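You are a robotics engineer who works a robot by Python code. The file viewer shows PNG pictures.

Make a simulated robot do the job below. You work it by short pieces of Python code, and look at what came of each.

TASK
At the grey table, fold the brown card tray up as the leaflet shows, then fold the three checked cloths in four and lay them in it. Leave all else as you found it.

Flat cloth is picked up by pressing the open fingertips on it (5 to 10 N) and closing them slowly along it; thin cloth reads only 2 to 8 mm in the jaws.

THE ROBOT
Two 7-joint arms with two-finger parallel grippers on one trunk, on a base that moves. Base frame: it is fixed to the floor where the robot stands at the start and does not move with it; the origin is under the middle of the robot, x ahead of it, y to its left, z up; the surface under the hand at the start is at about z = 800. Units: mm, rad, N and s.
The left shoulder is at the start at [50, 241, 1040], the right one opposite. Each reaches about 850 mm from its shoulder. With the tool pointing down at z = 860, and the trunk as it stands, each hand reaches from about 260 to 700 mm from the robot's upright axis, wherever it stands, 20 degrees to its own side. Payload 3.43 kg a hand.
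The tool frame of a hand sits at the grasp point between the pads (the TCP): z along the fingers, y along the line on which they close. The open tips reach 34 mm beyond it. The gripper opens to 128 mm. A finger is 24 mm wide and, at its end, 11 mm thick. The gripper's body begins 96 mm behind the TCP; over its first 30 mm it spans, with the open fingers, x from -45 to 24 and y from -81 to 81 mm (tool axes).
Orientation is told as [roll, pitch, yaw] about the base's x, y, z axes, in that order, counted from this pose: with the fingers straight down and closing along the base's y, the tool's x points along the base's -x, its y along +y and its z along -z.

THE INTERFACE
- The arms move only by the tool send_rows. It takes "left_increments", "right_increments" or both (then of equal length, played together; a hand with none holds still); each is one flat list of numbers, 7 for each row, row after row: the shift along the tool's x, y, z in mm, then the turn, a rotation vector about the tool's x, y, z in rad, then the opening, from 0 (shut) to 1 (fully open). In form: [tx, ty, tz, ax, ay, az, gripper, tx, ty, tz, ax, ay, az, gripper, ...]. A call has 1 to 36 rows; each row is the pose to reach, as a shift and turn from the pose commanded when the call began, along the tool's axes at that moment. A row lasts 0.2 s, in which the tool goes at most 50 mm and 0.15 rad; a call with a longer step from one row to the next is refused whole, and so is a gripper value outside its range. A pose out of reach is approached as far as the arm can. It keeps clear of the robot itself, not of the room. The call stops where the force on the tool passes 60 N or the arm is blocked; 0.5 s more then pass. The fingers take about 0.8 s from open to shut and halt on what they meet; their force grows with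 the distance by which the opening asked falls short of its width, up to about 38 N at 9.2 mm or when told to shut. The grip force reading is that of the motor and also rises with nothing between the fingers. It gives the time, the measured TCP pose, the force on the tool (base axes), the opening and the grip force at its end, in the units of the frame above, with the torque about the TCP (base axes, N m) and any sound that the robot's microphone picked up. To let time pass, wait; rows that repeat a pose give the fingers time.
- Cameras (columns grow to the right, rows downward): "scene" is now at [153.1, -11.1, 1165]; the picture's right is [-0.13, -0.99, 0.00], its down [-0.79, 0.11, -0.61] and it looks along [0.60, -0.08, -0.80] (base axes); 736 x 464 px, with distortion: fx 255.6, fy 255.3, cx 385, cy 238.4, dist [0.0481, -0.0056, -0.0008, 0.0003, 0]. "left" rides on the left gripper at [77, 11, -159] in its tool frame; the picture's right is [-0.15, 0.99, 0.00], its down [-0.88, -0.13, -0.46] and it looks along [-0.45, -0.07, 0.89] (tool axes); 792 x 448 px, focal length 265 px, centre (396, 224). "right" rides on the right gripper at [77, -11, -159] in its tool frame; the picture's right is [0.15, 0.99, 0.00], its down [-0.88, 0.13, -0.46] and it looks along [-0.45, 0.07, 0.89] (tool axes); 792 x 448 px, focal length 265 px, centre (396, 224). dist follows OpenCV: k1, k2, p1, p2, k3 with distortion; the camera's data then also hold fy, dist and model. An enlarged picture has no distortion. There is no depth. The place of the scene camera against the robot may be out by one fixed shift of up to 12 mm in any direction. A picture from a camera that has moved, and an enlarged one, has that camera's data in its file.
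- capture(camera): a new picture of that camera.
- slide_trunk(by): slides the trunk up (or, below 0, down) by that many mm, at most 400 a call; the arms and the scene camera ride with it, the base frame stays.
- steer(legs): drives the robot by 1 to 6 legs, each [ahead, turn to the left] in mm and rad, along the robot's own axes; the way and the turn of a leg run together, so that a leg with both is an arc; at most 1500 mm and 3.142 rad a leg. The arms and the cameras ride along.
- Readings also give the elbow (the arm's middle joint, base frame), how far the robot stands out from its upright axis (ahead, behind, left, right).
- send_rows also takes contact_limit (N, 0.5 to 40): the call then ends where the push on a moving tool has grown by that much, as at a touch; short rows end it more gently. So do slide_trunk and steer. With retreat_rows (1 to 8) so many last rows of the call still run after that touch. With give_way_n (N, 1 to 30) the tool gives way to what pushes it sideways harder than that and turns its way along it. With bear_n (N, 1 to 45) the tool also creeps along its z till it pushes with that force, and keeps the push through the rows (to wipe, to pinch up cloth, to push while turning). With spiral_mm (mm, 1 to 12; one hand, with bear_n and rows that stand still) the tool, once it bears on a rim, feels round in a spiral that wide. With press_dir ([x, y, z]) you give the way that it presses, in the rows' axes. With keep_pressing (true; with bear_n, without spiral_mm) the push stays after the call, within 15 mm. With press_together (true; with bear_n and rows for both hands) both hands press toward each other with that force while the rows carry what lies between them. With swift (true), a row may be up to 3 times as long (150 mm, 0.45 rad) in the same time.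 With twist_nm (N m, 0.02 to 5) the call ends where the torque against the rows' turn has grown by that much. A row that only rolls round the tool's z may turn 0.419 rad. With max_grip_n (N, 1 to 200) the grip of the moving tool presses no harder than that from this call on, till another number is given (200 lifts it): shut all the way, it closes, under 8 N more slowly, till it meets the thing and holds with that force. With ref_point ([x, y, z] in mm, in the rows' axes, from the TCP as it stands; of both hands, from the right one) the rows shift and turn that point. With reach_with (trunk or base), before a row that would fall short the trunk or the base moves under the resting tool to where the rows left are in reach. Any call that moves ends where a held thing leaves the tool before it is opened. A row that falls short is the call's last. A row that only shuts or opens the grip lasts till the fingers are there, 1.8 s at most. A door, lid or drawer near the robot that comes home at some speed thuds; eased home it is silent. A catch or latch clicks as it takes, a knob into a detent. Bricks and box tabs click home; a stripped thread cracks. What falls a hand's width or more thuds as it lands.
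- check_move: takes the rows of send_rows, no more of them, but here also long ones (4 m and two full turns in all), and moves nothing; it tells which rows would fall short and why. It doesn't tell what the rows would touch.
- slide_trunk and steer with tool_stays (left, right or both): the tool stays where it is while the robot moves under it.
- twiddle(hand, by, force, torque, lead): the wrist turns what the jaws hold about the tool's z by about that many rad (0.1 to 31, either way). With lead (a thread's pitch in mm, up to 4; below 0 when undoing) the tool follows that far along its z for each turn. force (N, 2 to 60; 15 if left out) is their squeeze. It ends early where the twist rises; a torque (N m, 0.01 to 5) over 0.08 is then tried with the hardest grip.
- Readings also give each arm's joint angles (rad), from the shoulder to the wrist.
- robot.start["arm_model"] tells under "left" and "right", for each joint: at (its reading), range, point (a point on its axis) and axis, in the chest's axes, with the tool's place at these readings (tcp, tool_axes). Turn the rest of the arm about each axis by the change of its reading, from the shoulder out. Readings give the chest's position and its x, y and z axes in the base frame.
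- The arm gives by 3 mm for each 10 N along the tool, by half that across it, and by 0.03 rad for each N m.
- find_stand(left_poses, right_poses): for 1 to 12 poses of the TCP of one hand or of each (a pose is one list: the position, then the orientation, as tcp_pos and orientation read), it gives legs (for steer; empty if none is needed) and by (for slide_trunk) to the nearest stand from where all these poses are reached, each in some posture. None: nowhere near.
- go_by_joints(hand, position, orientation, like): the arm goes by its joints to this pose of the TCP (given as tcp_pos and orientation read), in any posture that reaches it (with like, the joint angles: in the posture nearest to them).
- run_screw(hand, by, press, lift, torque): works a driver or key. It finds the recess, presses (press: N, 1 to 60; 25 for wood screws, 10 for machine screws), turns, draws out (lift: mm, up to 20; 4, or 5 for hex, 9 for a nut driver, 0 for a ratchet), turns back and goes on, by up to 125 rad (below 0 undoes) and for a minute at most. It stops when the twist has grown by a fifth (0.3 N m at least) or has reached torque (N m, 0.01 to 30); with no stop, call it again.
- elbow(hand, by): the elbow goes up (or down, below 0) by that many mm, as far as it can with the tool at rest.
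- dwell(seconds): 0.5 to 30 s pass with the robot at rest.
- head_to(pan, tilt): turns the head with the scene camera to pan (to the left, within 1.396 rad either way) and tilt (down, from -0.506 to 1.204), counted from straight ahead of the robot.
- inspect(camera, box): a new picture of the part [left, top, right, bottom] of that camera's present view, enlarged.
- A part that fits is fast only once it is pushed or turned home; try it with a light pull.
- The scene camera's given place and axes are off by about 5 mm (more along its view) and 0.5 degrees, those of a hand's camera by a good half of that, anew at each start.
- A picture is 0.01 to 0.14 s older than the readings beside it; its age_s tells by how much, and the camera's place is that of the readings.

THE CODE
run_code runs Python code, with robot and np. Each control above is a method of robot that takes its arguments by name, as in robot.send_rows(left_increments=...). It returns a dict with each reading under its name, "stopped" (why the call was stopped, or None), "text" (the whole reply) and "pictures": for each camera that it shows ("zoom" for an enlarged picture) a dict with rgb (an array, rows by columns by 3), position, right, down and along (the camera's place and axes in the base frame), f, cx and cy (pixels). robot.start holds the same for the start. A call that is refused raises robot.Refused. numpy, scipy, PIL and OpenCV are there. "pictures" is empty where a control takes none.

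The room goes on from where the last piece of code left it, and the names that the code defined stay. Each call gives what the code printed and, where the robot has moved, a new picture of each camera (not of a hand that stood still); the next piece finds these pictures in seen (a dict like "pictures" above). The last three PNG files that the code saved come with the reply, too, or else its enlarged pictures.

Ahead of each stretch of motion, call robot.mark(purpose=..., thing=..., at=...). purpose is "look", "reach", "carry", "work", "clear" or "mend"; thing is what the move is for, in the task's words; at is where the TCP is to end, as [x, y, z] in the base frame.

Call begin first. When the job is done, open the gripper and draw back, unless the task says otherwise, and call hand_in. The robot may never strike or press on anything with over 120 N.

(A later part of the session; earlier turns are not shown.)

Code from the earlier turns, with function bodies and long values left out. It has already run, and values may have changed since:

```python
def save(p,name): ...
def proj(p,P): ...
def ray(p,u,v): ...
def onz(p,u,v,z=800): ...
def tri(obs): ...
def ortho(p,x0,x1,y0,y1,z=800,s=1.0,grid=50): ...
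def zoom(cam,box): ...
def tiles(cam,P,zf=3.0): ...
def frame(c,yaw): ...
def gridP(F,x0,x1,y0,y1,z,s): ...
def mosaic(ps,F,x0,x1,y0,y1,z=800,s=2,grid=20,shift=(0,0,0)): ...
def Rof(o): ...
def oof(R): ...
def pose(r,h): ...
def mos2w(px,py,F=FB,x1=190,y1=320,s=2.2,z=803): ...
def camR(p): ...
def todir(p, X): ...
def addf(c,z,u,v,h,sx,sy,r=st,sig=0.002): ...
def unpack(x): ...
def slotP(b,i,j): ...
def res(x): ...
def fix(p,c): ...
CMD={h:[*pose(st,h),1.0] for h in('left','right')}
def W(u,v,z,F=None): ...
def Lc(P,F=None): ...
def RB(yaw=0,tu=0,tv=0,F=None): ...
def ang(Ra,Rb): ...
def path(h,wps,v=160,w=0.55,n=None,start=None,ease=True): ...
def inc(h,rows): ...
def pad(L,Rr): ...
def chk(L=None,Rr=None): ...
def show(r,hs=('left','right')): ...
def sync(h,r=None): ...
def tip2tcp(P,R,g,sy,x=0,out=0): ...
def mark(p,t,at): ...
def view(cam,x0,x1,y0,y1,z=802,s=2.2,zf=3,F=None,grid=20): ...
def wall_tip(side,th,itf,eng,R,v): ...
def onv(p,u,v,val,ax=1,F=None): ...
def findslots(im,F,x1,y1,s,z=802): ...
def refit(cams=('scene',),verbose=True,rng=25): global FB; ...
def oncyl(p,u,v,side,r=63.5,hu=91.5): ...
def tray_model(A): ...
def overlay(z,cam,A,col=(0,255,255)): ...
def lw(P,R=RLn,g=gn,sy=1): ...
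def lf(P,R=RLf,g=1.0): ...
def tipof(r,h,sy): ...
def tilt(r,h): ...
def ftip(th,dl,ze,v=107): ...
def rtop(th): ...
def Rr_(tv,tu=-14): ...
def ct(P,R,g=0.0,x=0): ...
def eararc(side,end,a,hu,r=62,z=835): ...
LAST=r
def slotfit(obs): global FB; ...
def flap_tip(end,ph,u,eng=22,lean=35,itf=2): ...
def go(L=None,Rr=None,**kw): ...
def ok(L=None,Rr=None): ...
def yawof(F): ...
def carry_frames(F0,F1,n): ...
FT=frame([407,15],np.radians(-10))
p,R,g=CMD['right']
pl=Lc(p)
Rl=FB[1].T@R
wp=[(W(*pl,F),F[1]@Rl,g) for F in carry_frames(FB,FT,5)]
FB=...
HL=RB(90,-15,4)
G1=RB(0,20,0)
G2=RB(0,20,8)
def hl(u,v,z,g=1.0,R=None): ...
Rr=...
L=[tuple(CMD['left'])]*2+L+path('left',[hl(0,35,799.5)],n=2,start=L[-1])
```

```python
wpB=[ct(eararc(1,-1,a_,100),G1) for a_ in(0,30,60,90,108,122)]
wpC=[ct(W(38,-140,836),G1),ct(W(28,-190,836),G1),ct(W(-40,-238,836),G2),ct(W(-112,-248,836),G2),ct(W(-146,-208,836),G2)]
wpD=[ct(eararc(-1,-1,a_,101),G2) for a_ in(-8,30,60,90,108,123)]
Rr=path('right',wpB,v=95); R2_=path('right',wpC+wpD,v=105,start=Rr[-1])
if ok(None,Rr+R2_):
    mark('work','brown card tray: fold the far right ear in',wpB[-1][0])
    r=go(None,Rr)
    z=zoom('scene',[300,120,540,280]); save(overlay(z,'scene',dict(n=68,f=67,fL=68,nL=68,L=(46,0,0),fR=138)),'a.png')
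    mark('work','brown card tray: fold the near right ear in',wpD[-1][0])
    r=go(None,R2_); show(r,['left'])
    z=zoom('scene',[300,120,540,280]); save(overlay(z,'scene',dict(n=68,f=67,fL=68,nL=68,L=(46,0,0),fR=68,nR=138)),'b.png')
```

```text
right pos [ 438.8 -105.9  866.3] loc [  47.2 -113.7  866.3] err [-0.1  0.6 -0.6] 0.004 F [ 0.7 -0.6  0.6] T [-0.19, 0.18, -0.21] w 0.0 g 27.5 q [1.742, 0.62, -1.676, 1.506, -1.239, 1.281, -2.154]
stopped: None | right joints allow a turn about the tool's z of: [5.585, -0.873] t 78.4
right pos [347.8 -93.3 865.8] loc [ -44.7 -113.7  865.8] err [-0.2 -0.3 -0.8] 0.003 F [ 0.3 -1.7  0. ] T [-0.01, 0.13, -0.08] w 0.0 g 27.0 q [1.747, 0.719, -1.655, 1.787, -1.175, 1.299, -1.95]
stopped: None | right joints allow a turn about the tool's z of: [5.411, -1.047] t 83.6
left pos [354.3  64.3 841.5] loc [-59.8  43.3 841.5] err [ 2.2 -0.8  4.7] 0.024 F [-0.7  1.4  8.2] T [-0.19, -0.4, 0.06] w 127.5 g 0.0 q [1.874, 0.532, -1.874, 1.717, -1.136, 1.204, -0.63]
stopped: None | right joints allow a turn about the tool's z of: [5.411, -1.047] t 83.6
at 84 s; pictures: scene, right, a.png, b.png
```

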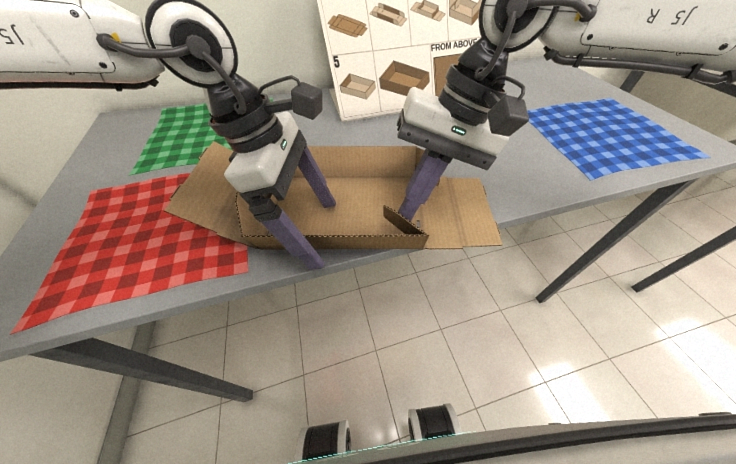

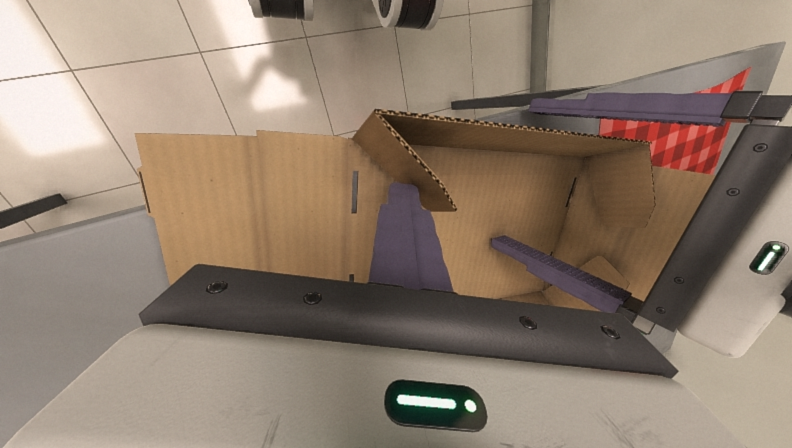

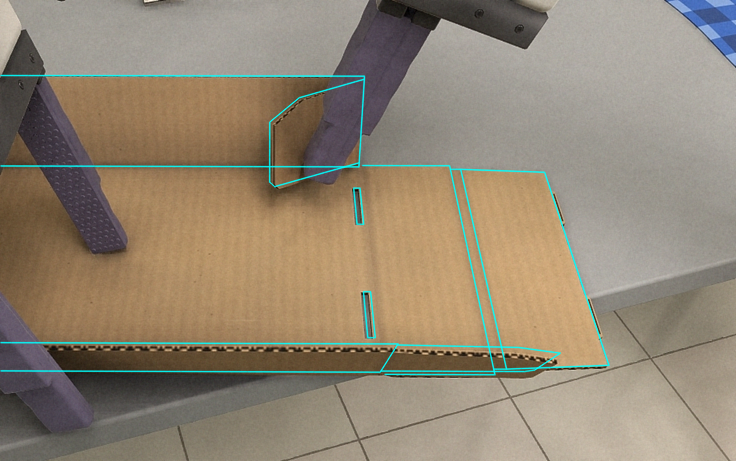

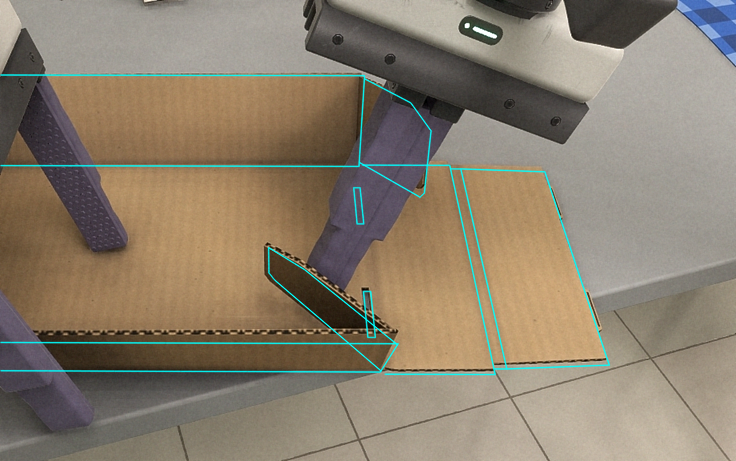

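```python
G3=RB(0,35,0)
def rt(P,R,g=0.0,sy=1,out=11): return (np.asarray(P)-R@np.array([0,sy*(g*64+out),34.]),R,g)
wp=[ct(W(-38,-150,836),G2),ct(W(-44,-205,834),RB(0,27,5)),rt(W(-55,-276,824),G3),rt(W(-57,-284,806),G3),rt(W(-57,-275,788),G3),rt(W(-57,-262,779),G3)]
wp2=[rt(flap_tip(-1,ph,u),G3) for ph,u in((3,-57),(12,-56),(24,-55),(36,-54),(46,-53),(55,-52),(68,-50),(82,-48),(94,-47))]
Rr=path('right',wp,v=100); R2_=path('right',wp2,v=70,start=Rr[-1])
L=path('left',[hl(1,35,796.5)],n=3)
if ok(L,Rr+R2_):
    mark('reach','brown card tray: under the right end flap',wp[-1][0])
    r=go(L,Rr)
    mark('work','brown card tray: fold the right end wall up',wp2[-1][0])
    r=go(None,R2_+[R2_[-1]]); show(r,['left'])
    z=zoom('scene',[300,120,540,280]); save(overlay(z,'scene',dict(n=68,f=67,fL=68,nL=68,L=(46,0,0),fR=90,nR=90,R=(85,9,9))),'b.png')
```

```text
left pos [354.3  64.1 841. ] loc [-59.8  43.1 841. ] err [ 1.2 -0.8  7.2] 0.031 F [-3.5  2.5 12.5] T [-0.14, -0.56, 0.16] w 127.2 g 0.0 q [1.874, 0.534, -1.876, 1.723, -1.143, 1.197, -0.623]
right pos [ 311.6 -266.8  799.5] loc [ -56.8 -290.5  799.5] err [ 0.2 -0.  -1. ] 0.003 F [ 0.9 -1.4 -0.6] T [0.1, 0.21, -0.15] w 0.0 g 27.0 q [1.492, 1.407, -1.641, 1.967, -1.119, 1.075, -2.602]
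stopped: None | left joints allow a turn about the tool's z of: [2.443, -4.014] / right joints allow a turn about the tool's z of: [5.585, -0.349] t 86.7
right pos [ 338.9 -140.1  930.7] loc [ -47.1 -161.3  930.7] err [-0.   0.3 -0.6] 0.002 F [-0.2 -1.   0.4] T [-0.22, 0.25, -0.1] w 0.0 g 27.2 q [1.784, 1.052, -1.552, 1.972, -1.091, 1.183, -2.107]
stopped: None | right joints allow a turn about the tool's z of: [5.585, -0.873] t 90.3
left pos [355.7  64.5 840.8] loc [-58.5  43.7 840.8] err [ 2.6 -0.4  7. ] 0.035 F [-3.6  2.3 10.6] T [-0.2, -0.92, 0.28] w 127.5 g 0.1 q [1.873, 0.534, -1.874, 1.721, -1.148, 1.197, -0.623]
stopped: None | right joints allow a turn about the tool's z of: [5.585, -0.873] t 90.3
at 90 s; pictures: scene, right, b.png
```

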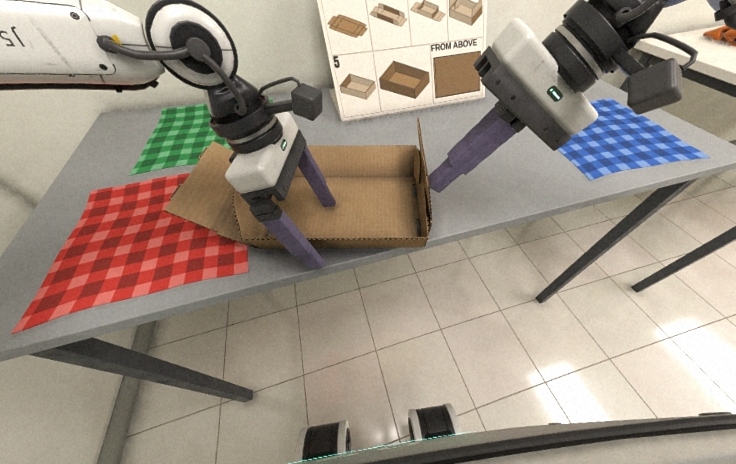

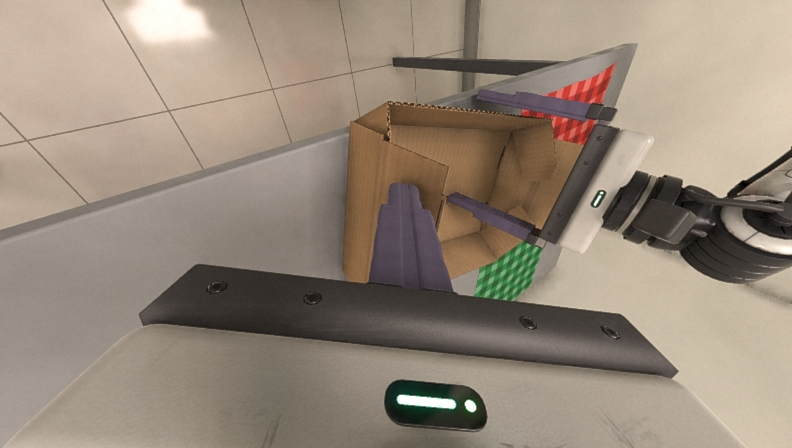

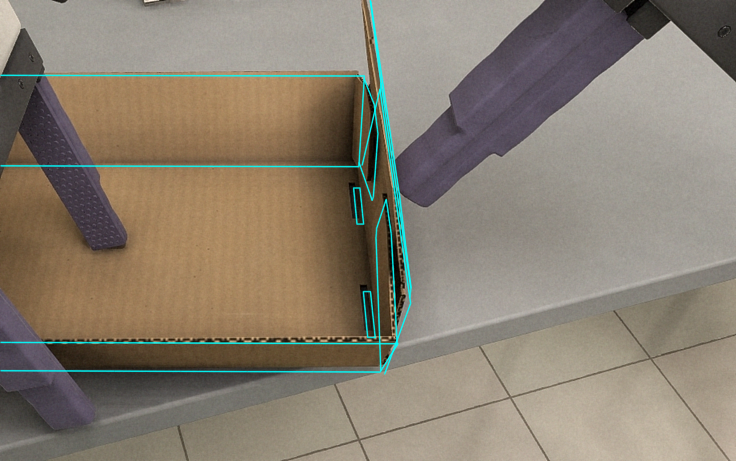

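```python
z=zoom('scene',[390,150,470,255]); save(overlay(z,'scene',dict(n=68,f=67,fR=90,nR=90,R=(85,9,9))),'a.png'); ZA=z
z=zoom('scene',[215,130,335,260]); save(overlay(z,'scene',dict(n=68,f=67,fL=68,nL=68,L=(46,0,0))),'b.png'); ZB=z
z=robot.capture(camera='left')['pictures']['left']; save(overlay(z,'left',dict(n=68,f=67,fL=68,nL=68,L=(46,0,0),fR=90,nR=90,R=(85,9,9))),'c.png')
print(tipof(LAST,'left',-1),tipof(LAST,'left',1),tilt(LAST,'left'))
```

```text
[  4.635  35.278 805.687] [-123.781   34.51   810.278] [ -1.889 -15.033]
at 90 s; pictures: a.png, b.png, c.png
```

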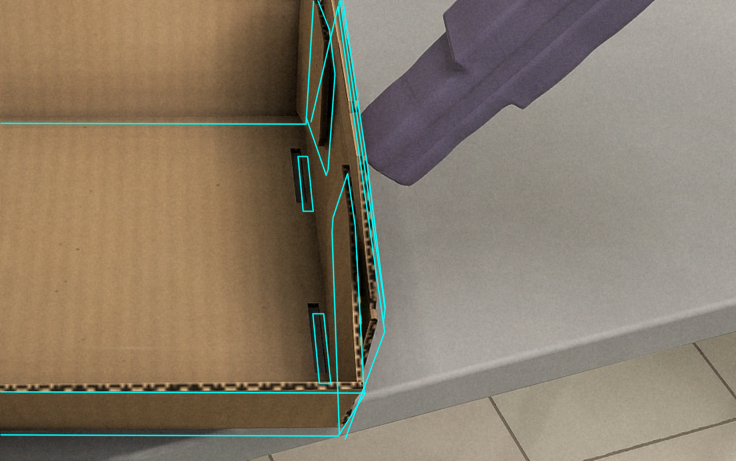

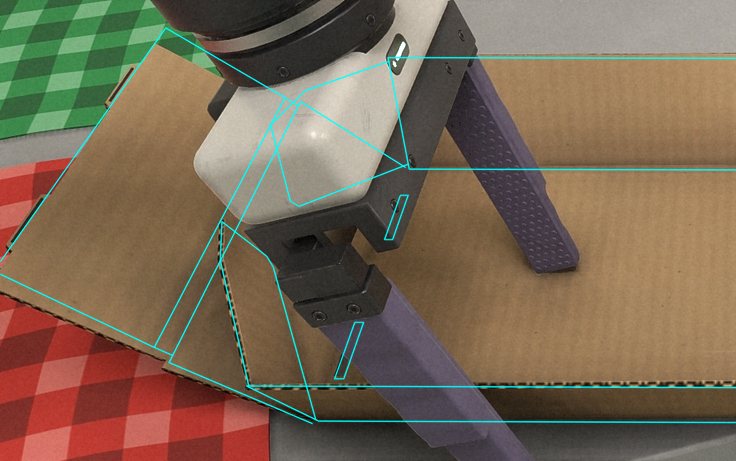

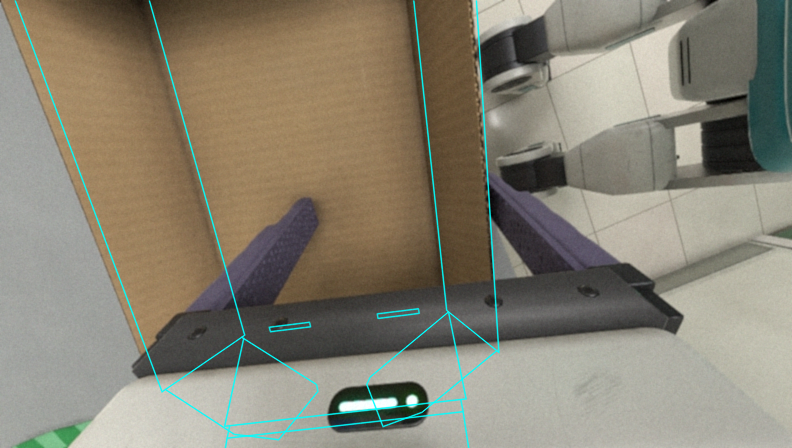

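```python
def ptfit(obs):
    """obs: (picture, cam, px, py, (u,v,z))"""
    global FB
    A=np.array([o[4][:2] for o in obs],float); B=np.array([onz(fix(o[0],o[1]),o[2],o[3],o[4][2])[:2] for o in obs])
    a=A-A.mean(0);b_=B-B.mean(0); th=np.arctan2((a[:,0]*b_[:,1]-a[:,1]*b_[:,0]).sum(),(a*b_).sum())
    Rm=np.array([[np.cos(th),-np.sin(th)],[np.sin(th),np.cos(th)]]); t=B.mean(0)-Rm@A.mean(0)
    print('shift',Lc([*t,0]),'turn',np.degrees(th-yawof(FB)),'res',np.abs(A@Rm.T+t-B).max()); FB=frame(t,th)
ptfit([(ZA,'scene',295,149,(67,-132.2,802.3)),(ZA,'scene',313,304,(-30.4,-132.2,802.3)),(ZB,'scene',314,420,(-91.5,135.5,802))])
print(tipof(LAST,'left',-1),tipof(LAST,'left',1))
save(overlay(ZA,'scene',dict(n=68,f=67,fR=90,nR=90,R=(85,9,9))),'a.png')
z=robot.capture(camera='left')['pictures']['left']; save(overlay(z,'left',dict(n=68,f=67,fL=68,nL=68,L=(46,0,0),fR=90,nR=90,R=(85,9,9))),'c.png')
p,R,g=CMD['left']; Pin=p+R@np.array([0,-64.5,34]); print(Lc(Pin))
```

```text
shift [2.515 2.391 0.   ] turn 0.992249342470687 res 0.9105566115205193
[  2.688  32.846 805.687] [-125.721   34.302  810.278]
[ -0.95   32.631 796.5  ]
at 90 s; pictures: a.png, c.png
```

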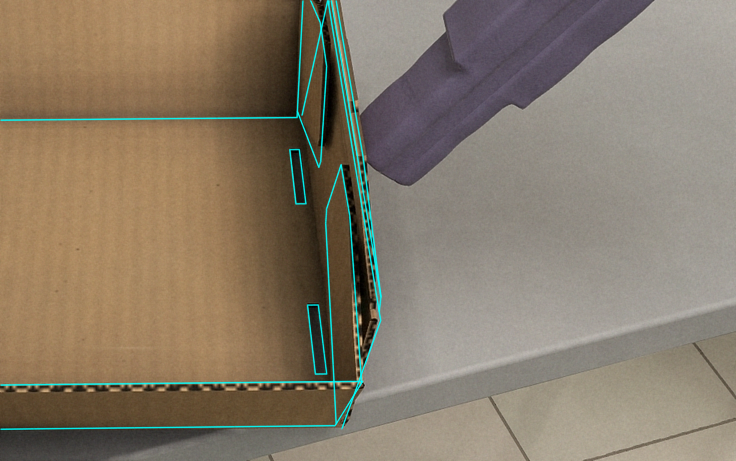

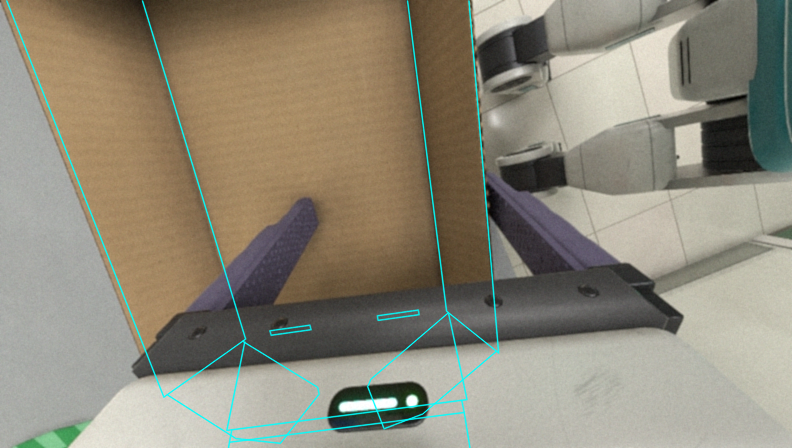

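```python
Pin=Pin+[0,0,-1.5]
L=[(tip2tcp(Pin,R,gg,-1),R,gg) for gg in np.linspace(1,95/128,8)[1:]]
mark('work','brown card tray: hold the near long wall upright',L[-1][0])
r=go(L+[L[-1]]*2,max_grip_n=10); show(r,['right'])
print(tipof(LAST,'left',-1),tipof(LAST,'left',1),tilt(LAST,'left'))
z=zoom('scene',[380,140,480,260]); save(overlay(z,'scene',dict(n=91,f=67,fR=90,nR=90,R=(85,9,9))),'a.png')
z=zoom('right',[320,70,620,260]); save(z,'b.png')
```

```text
left pos [374.9  61.7 839.8] loc [-40.8  41.9 839.8] err [ 5.5 -1.   8.7] 0.045 F [ 1.8  1.7 12.2] T [-0.31, -1.18, 0.11] w 95.4 g 4.1 q [1.85, 0.51, -1.862, 1.644, -1.145, 1.206, -0.674]
stopped: None | left joints allow a turn about the tool's z of: [2.269, -4.189] t 92.7
right pos [ 339.  -140.5  930.5] loc [ -52.3 -163.2  930.5] err [ 0.1 -0.1 -0.8] 0.001 F [ 0.  -0.2  0.8] T [-0.34, 0.24, -0.09] w 0.0 g 27.5 q [1.782, 1.054, -1.552, 1.972, -1.091, 1.183, -2.108]
stopped: None | left joints allow a turn about the tool's z of: [2.269, -4.189] t 92.7
[  6.35   32.017 805.826] [-90.004  33.719 808.242] [ -1.653 -15.39 ]
at 93 s; pictures: scene, left, a.png, b.png
```

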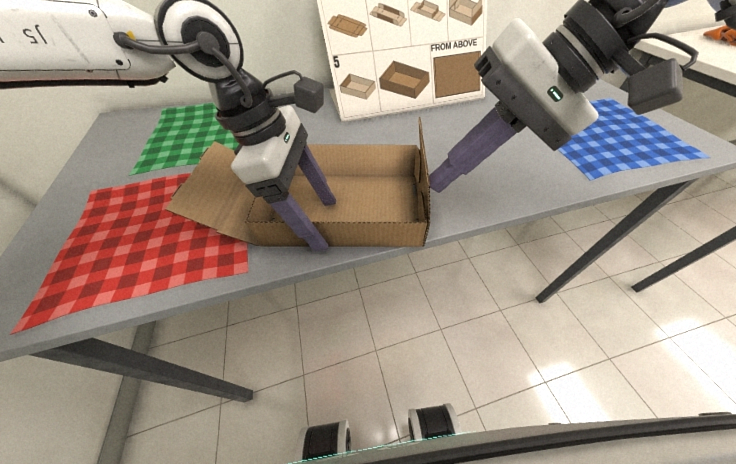

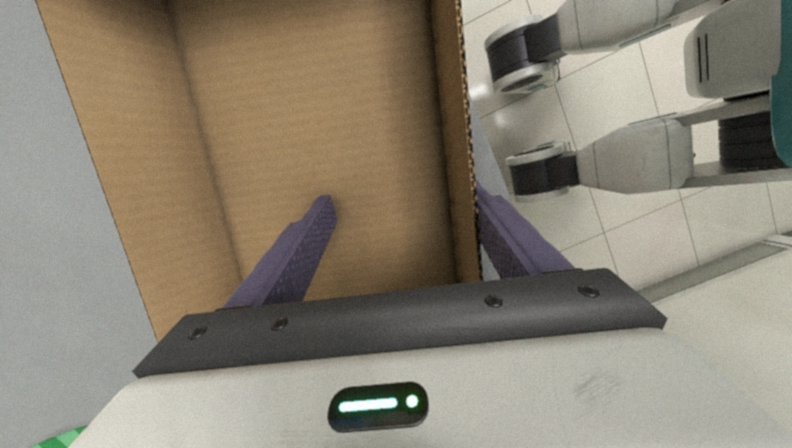

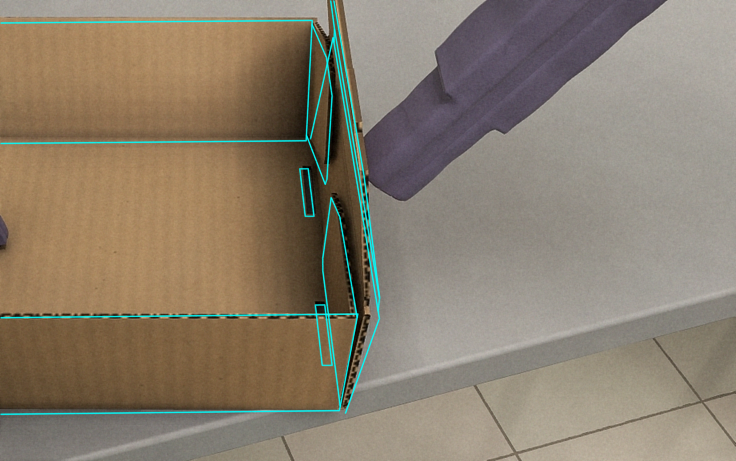

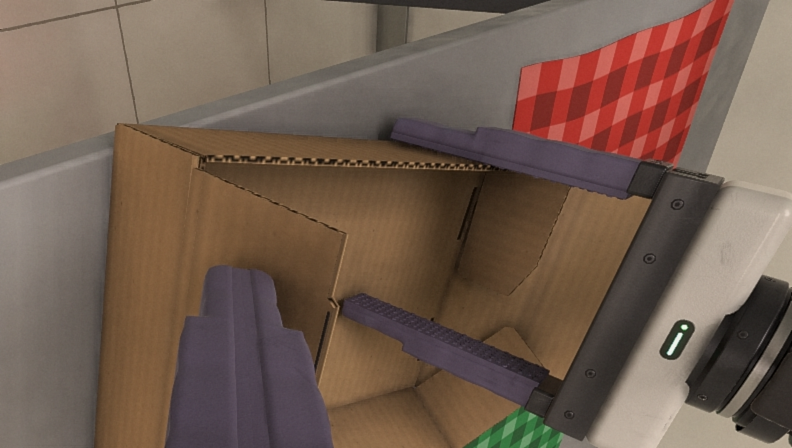

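```python
def rollpt(end,rho,s,u,lean=2.0):
    t=np.radians(rho); v=138-lean-7.5*np.sin(t/2)-s*np.sin(t)+2.5*np.cos(t); z=866.3+7.5*np.cos(t/2)+s*np.cos(t)+2.5*np.sin(t)
    return W(u,end*v,z)
wp=[rt(rollpt(-1,rho,s,-50,3),RB(0,lam,0)) for rho,s,lam in((22,40,35),(38,42,34),(55,44,29))]
mark('work','brown card tray: roll the right inner wall over',wp[-1][0])
Rr=path('right',wp,v=35)
if ok(None,Rr):
    r=go(None,Rr+[Rr[-1]]); show(r,['left'])
    z=zoom('scene',[380,140,480,260]); save(overlay(z,'scene',dict(n=91,f=67,fR=90,nR=90,R=(92,27,27))),'a.png')
    z=zoom('right',[280,60,620,280]); save(z,'b.png')
```

```text
right pos [ 346.6 -103.   924.2] loc [ -49.2 -125.   924.2] err [ 0.5 -2.1 -0.4] 0.005 F [ 1.2 -5.1  1.6] T [-0.2, 0.2, -0.02] w 0.0 g 27.4 q [1.841, 0.869, -1.607, 1.915, -1.145, 1.21, -1.993]
stopped: None | right joints allow a turn about the tool's z of: [5.411, -1.047] t 94.6
left pos [374.5  62.2 839.6] loc [-41.3  42.3 839.6] err [ 5.1 -0.5  8.5] 0.047 F [ 1.5  2.4 10.6] T [-0.31, -0.97, 0.01] w 95.4 g 2.9 q [1.852, 0.511, -1.862, 1.648, -1.147, 1.206, -0.677]
stopped: None | right joints allow a turn about the tool's z of: [5.411, -1.047] t 94.6
at 95 s; pictures: scene, right, a.png, b.png
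```

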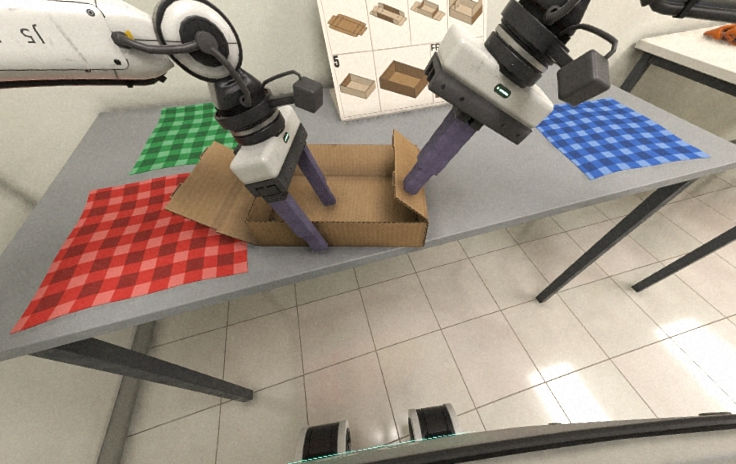

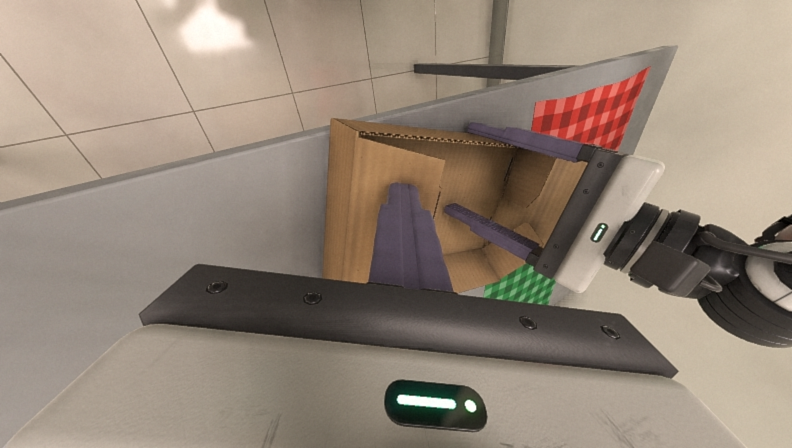

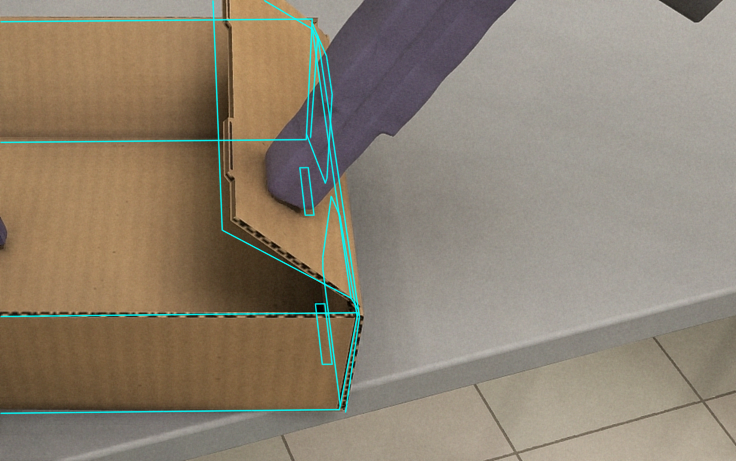

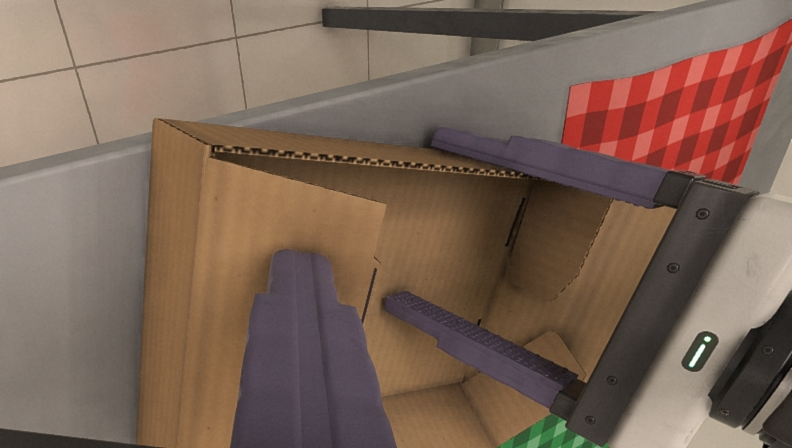

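```python
wp=[rt(rollpt(-1,rho,s,-50,lean),RB(0,lam,0),w_/128) for rho,s,lam,w_,lean in((60,45,23,6,3),(68,48,15,20,2.5),(80,52,6,42,2),(86,53,5,52,1.5),(95,54,4,59,1))]
Rr=path('right',wp,v=30,w=.3)
if ok(None,Rr):
    r=go(None,Rr+[Rr[-1]]); show(r,['left'])
    print(tipof(r,'right',1),tipof(r,'right',-1))
    z=zoom('scene',[370,130,480,260]); save(overlay(z,'scene',dict(n=91,f=80,fR=90,nR=90,R=(90,46,46))),'a.png')
    z=zoom('right',[280,60,620,280]); save(z,'b.png')
    z=zoom('left',[0,0,500,280]); save(z,'c.png')
```

```text
right pos [347.3 -95.7 904. ] loc [ -49.4 -117.7  904. ] err [0.9 2.5 3.8] 0.022 F [-0.8  3.   9.4] T [0.28, -0.14, -0.01] w 57.9 g 1.9 q [1.937, 0.562, -1.712, 1.784, -1.236, 1.475, -1.824]
stopped: None | right joints allow a turn about the tool's z of: [5.236, -1.222] t 97.1
left pos [374.3  62.4 839.7] loc [-41.5  42.5 839.7] err [ 4.9 -0.3  8.6] 0.045 F [ 1.9  1.3 10.7] T [-0.26, -0.92, -0.05] w 95.1 g 2.9 q [1.85, 0.51, -1.862, 1.646, -1.145, 1.208, -0.677]
stopped: None | right joints allow a turn about the tool's z of: [5.236, -1.222] t 97.1
[-49.274 -85.263 872.817] [ -49.25  -143.92   867.465]
at 97 s; pictures: scene, right, a.png, b.png, c.png
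```

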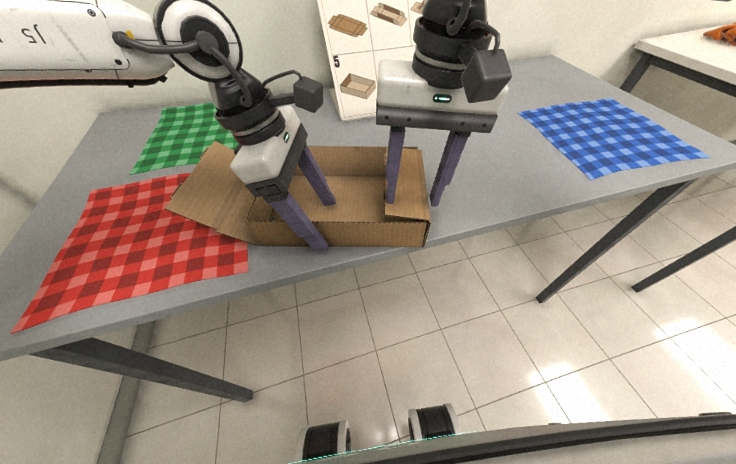

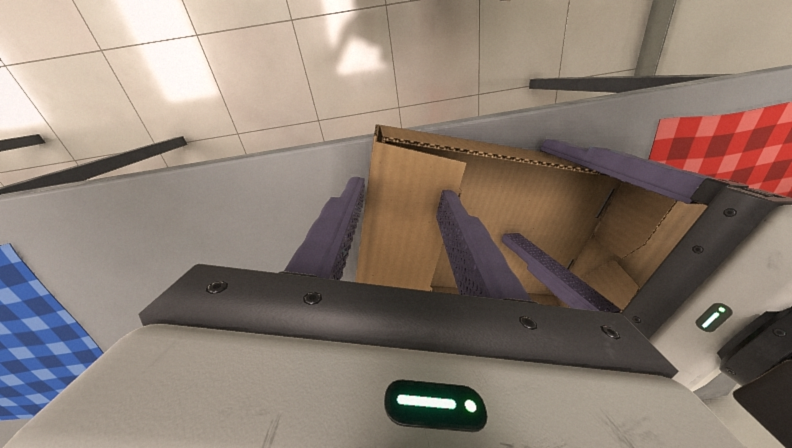

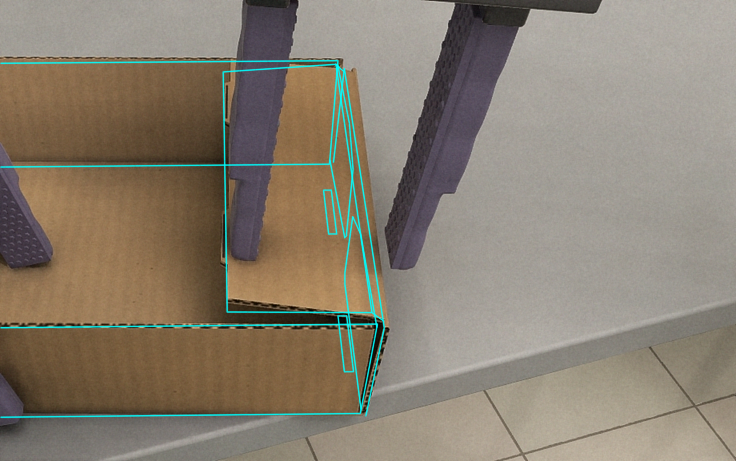

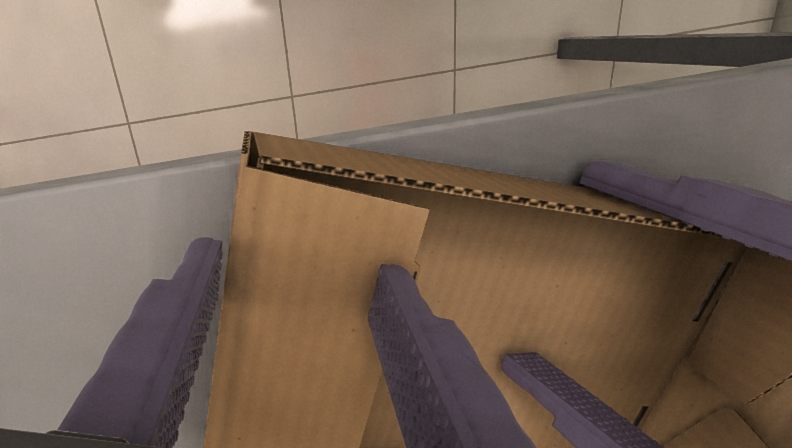

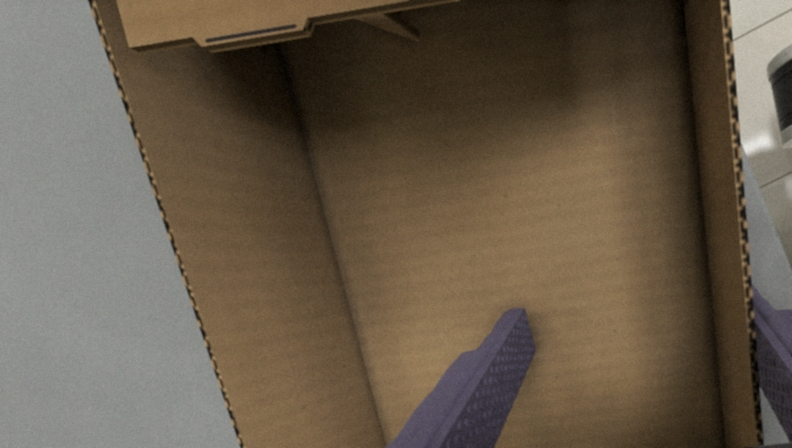

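```python
ZL=zoom('left',[0,0,500,280]); print('ear tip if z=815:',Lc(onz(fix(ZL,'left'),417,40,815)))
def strad(end,rho,s,u,vout,lam=0,dz=0,dv=0):
    """inner pad corner on the inner wall, outer pad at |v|=vout"""
    P=rollpt(end,rho,s,u,0)+[0,0,-dz]; vin=abs(Lc(P)[1])+dv; P=W(u,end*vin,P[2]); w_=max(vout-vin-1,0); R=RB(0,-end*lam,0)
    return (tip2tcp(P,R,w_/128,-end),R,w_/128)
wp=[strad(-1,*a_) for a_ in((105,44,-50,143,2,3),(120,44,-50,142.5,0,3))]
Rr=path('right',wp,v=18,w=.3)
if ok(None,Rr):
    r=go(None,Rr+[Rr[-1]],max_grip_n=15); show(r,['left'])
    print(tipof(r,'right',1),tipof(r,'right',-1))
    z=zoom('scene',[370,130,480,260]); save(overlay(z,'scene',dict(n=91,f=85,fR=90,nR=90,R=(90,60,60))),'a.png')
    z=zoom('right',[280,60,620,280]); save(z,'b.png')
    z=zoom('left',[0,0,500,280]); save(z,'c.png')
```

```text
ear tip if z=815: [ 24.973 -99.148 815.   ]
right pos [347.8 -92.4 889.8] loc [ -49.3 -114.3  889.8] err [1.1 2.9 8.6] 0.026 F [ 0.2  1.8 18.8] T [0.58, 0.33, 0.09] w 51.3 g 2.0 q [1.934, 0.503, -1.756, 1.758, -1.255, 1.485, -1.806]
stopped: None | right joints allow a turn about the tool's z of: [5.236, -1.222] t 98.8
left pos [374.3  62.4 839.7] loc [-41.5  42.5 839.7] err [ 4.9 -0.3  8.6] 0.045 F [ 3.   1.3 10.4] T [-0.24, -0.88, -0.05] w 95.4 g 2.4 q [1.848, 0.51, -1.864, 1.644, -1.147, 1.206, -0.679]
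stopped: None | right joints allow a turn about the tool's z of: [5.236, -1.222] t 98.8
[-49.231 -87.32  856.491] [ -49.226 -139.602  855.132]
at 99 s; pictures: scene, right, a.png, b.png, c.png
```

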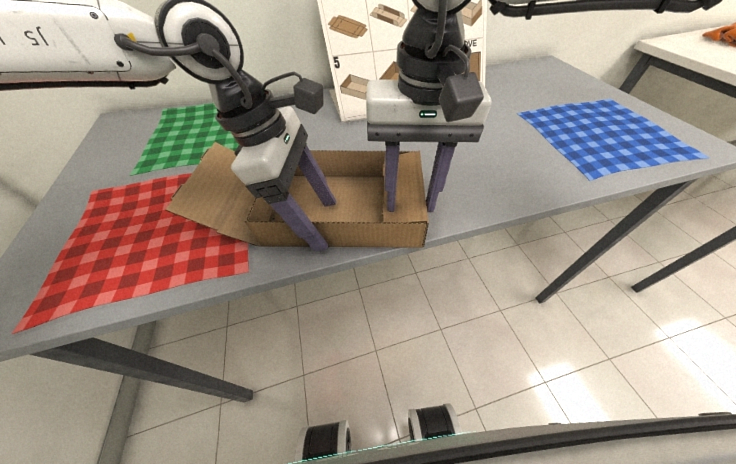

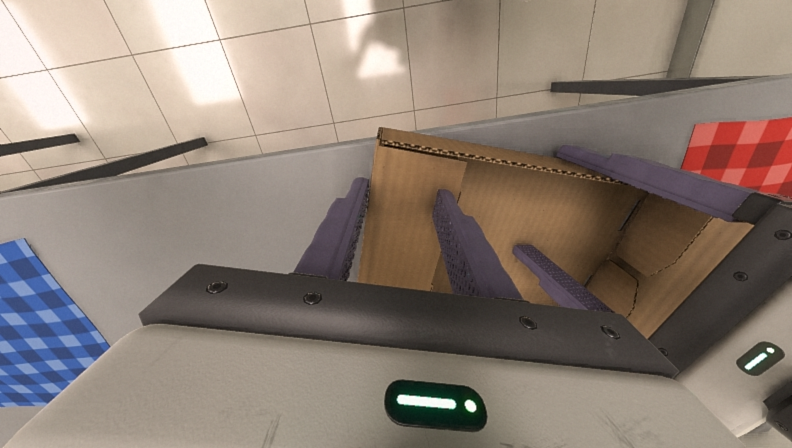

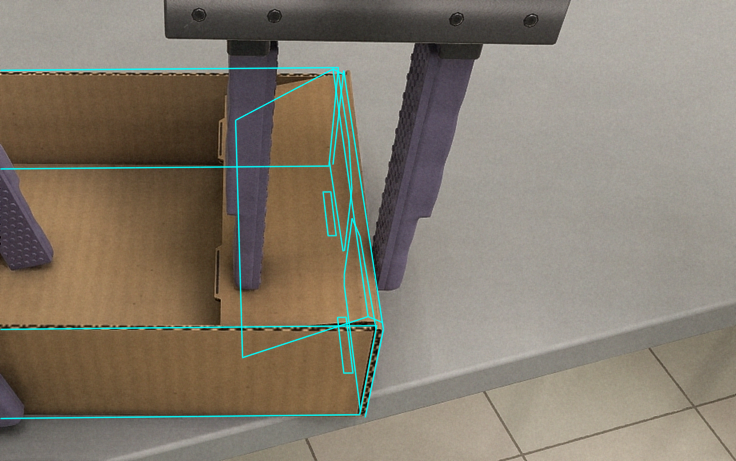

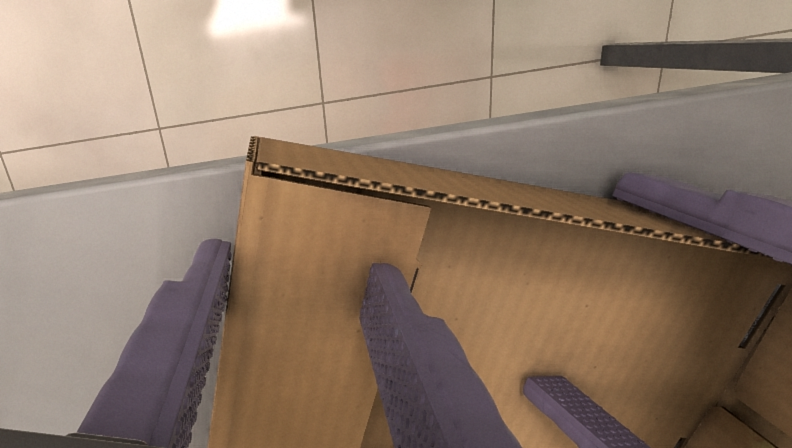

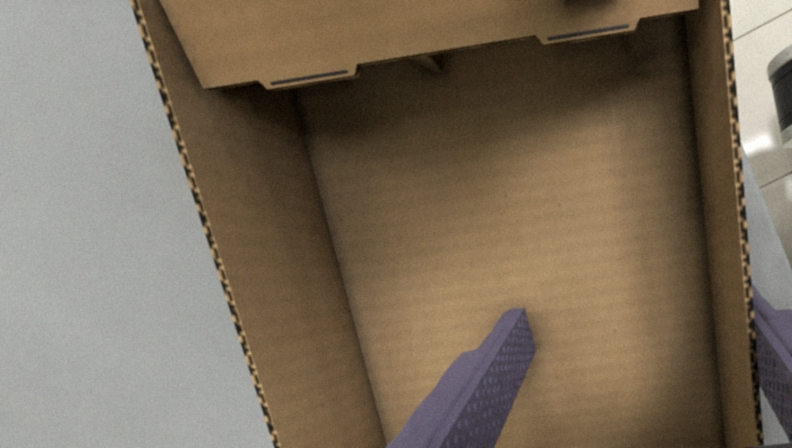

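```python
ZL=zoom('left',[60,0,330,130]); 
im=ZL['rgb']; im=(255*(im/255.)**0.6).astype(np.uint8); save(im,'a.png')
ZS=zoom('scene',[365,140,445,250]); save(ZS,'b.png')
ZR=zoom('right',[350,110,470,200]); save(ZR,'c.png')
```

```text
at 99 s; pictures: a.png, b.png, c.png
```

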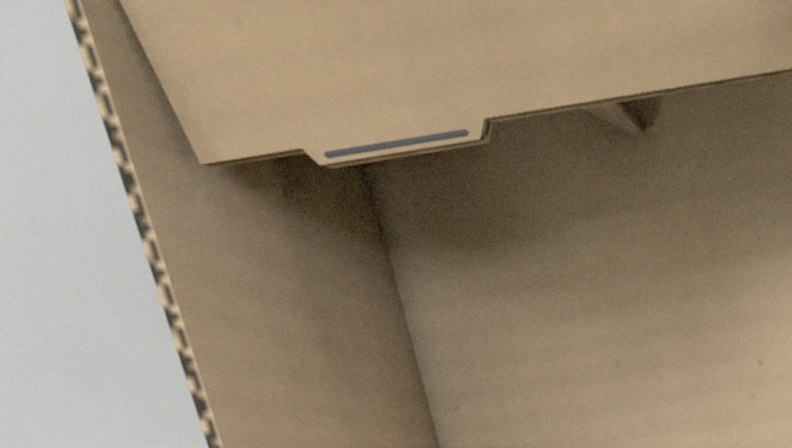

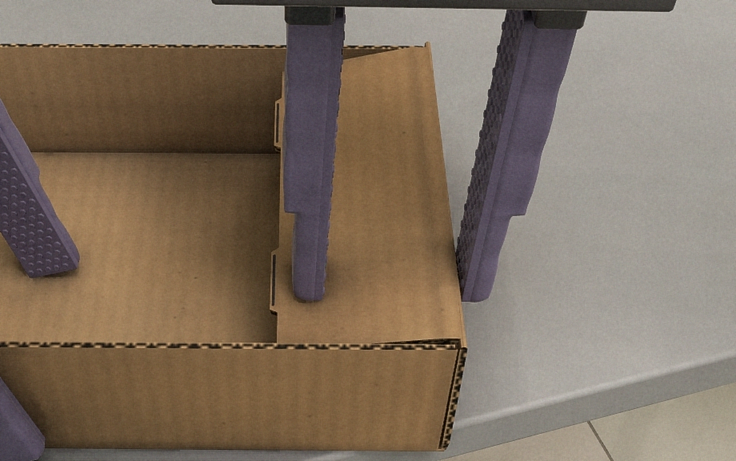

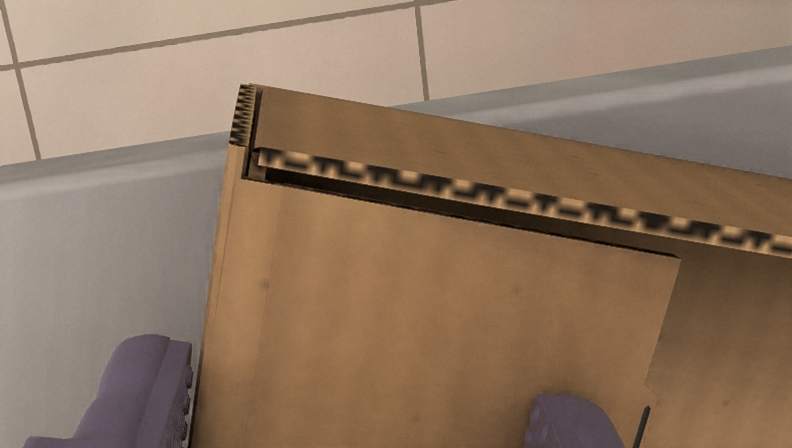

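```python
q=fix(ZL,'left'); print('ear tip',Lc(onz(q,645,131,803)),Lc(onz(q,645,131,808)))
s_=fix(ZS,'scene'); r_=fix(ZR,'right')
X,res_=tri([(q,328,167),(s_,277,101)]); print('far tab far corner',Lc(X),res_)
print('near free corner',onv(r_,680,258,-86,0))
print('far wall top',onv(s_,200,46,-50,1),Lc(onz(s_,200,46,866)))
print('outer wall top far corner',Lc(onz(s_,428,43,866.3)),'near',Lc(onz(s_,464,346,866.3)))
print('far hinge',Lc(onz(s_,200,153,802.3)),'near bottom',Lc(onz(s_,440,451,800)))
z=robot.capture(camera='right')['pictures']['right']; save(zoom('right',[540,150,720,330]),'a.png')
save(zoom('scene',[160,130,330,260]),'b.png')
```

```text
ear tip [ 20.822 -91.837 803.   ] [ 19.145 -89.452 808.   ]
far tab far corner [ 63.149 -70.755 855.266] [0. 0.]
near free corner [-86.    -73.267 863.964]
far wall top [-94.97  -50.    990.043] [ 89.888 -35.737 866.   ]
outer wall top far corner [  90.357 -140.447  866.3  ] near [ -93.271 -136.101  866.3  ]
far hinge [ 92.603 -31.639 802.3  ] near bottom [ -92.126 -135.248  800.   ]
at 99 s; pictures: a.png, b.png
```

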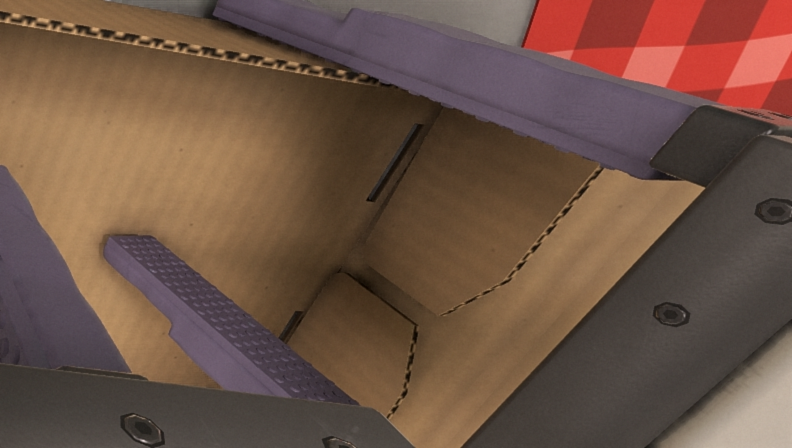

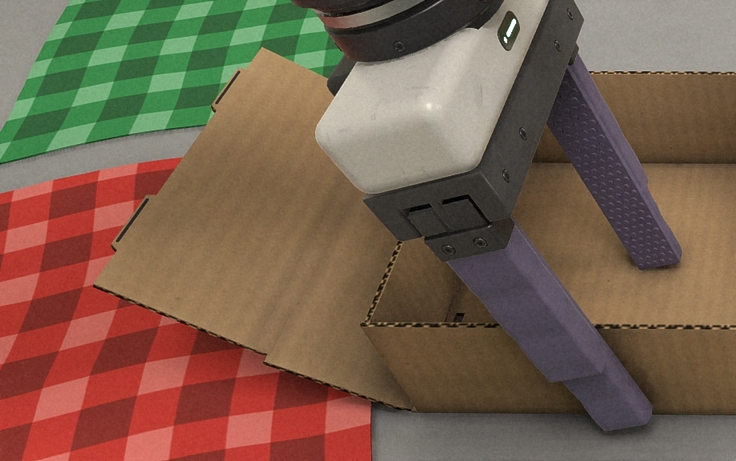

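```python
HF=RB(90,-15,-2.5); gF=97.5/128
def hf(u,v,z,g=gF,R=None):
    R=HF if R is None else R
    return (tip2tcp(W(u,v,z),R,g,+1),R,g)
L=path('left',[hl(4,34,815,101/128),hl(4,42,876,101/128),hf(-45,46,886,100/128),hf(0.5,44,876,99/128),hf(0,36,815),hf(-0.5,35,800)],v=110)
p,R,g=CMD['right']; Rr=path('right',[(p+[0,0,4],R,g)],n=3)
mark('mend','brown card tray: hold the far long wall up to free the wedged ear',L[-1][0])
if ok(L,Rr):
    r=go(L+[L[-1]],Rr)
    print(tipof(LAST,'left',-1),tipof(LAST,'left',1),tilt(LAST,'left'))
    z=zoom('scene',[280,120,480,260]); save(overlay(z,'scene',dict(n=89,f=90,fR=120,nR=90,R=(90,80,24))),'a.png')
```

```text
left pos [464.2  52.7 840.8] loc [ 48.9  43.7 840.8] err [ 1.6 -0.3  5.8] 0.005 F [-0.2  2.4  7. ] T [-0.2, 0.43, -0.14] w 98.1 g 0.0 q [1.789, 0.347, -1.847, 1.255, -1.136, 1.243, -0.876]
right pos [347.9 -92.7 890. ] loc [ -49.2 -114.6  890. ] err [1.2 2.6 4.8] 0.019 F [-0.2  2.6 12.7] T [0.46, 0.12, 0.08] w 51.3 g 1.3 q [1.936, 0.499, -1.754, 1.756, -1.251, 1.492, -1.806]
stopped: None | left joints allow a turn about the tool's z of: [2.094, -4.189] / right joints allow a turn about the tool's z of: [5.236, -1.222] t 101.7
[ 99.79   34.587 810.171] [  0.784  34.879 805.869] [  2.357 -15.205]
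at 102 s; pictures: scene, left, a.png
```

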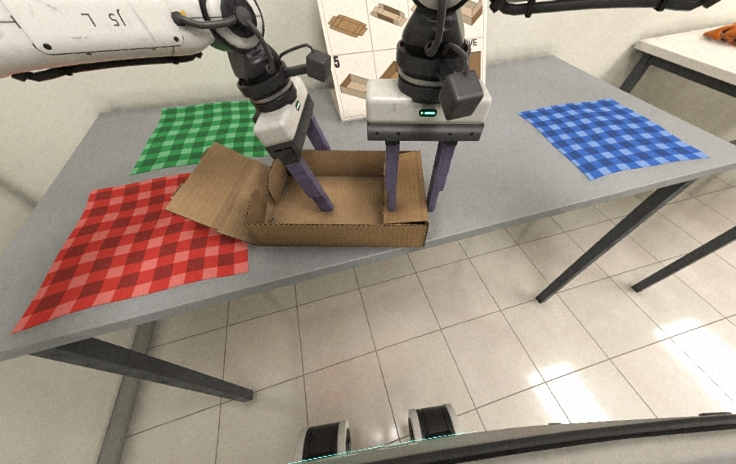

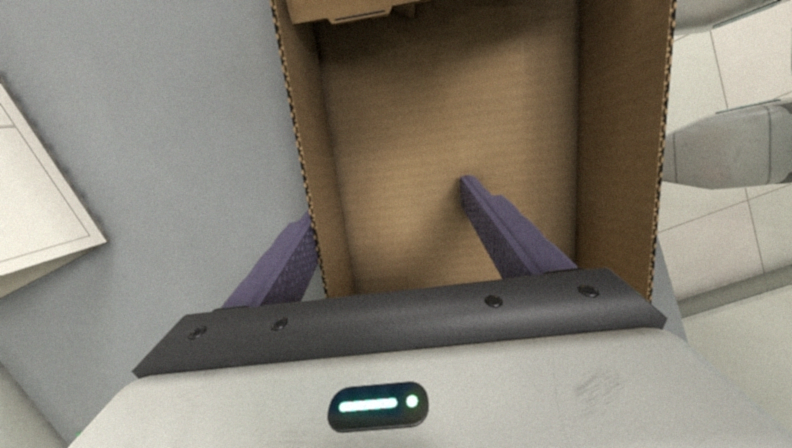

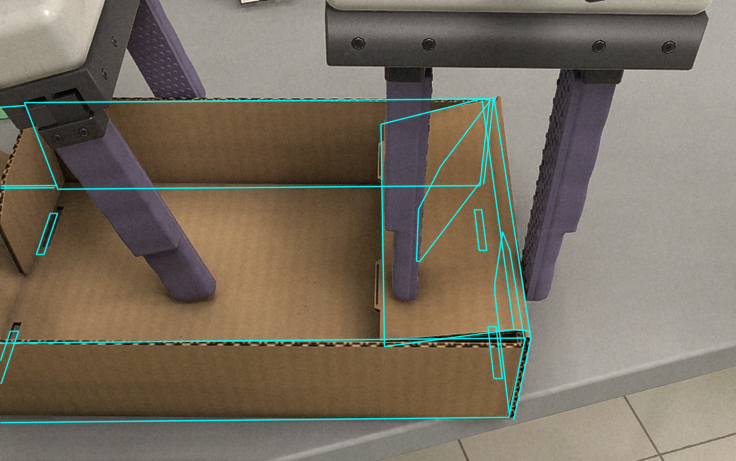

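```python
Rr=path('right',[strad(-1,*a_) for a_ in((100,45,-50,143,1,2),(88,45,-50,143,1,1))],v=25)
r=go(None,Rr+[Rr[-1]]*2); show(r,['left'])
print(tipof(r,'right',1),tipof(r,'right',-1))
ZL=zoom('left',[250,0,560,170]); im=ZL['rgb']; im=(255*(im/255.)**0.6).astype(np.uint8); save(im,'a.png')
z=zoom('scene',[280,120,480,260]); save(z,'b.png')
```

```text
right pos [347.5 -94.2 907.6] loc [ -49.4 -116.2  907.6] err [ 0.6 -0.2 -0.7] 0.002 F [ 1.4 -0.7 -1.2] T [0.04, 0.13, -0.04] w 54.3 g 0.1 q [1.962, 0.499, -1.731, 1.742, -1.225, 1.529, -1.81]
stopped: None | right joints allow a turn about the tool's z of: [5.236, -1.222] t 103.6
left pos [464.5  52.6 840.4] loc [ 49.2  43.6 840.4] err [ 1.9 -0.4  5.4] 0.008 F [0.2 2.3 7.9] T [-0.13, 0.54, -0.18] w 98.4 g 1.4 q [1.789, 0.346, -1.847, 1.248, -1.131, 1.25, -0.88]
stopped: None | right joints allow a turn about the tool's z of: [5.236, -1.222] t 103.6
[-49.313 -87.944 874.075] [ -49.308 -143.236  873.135]
at 104 s; pictures: scene, right, a.png, b.png
```

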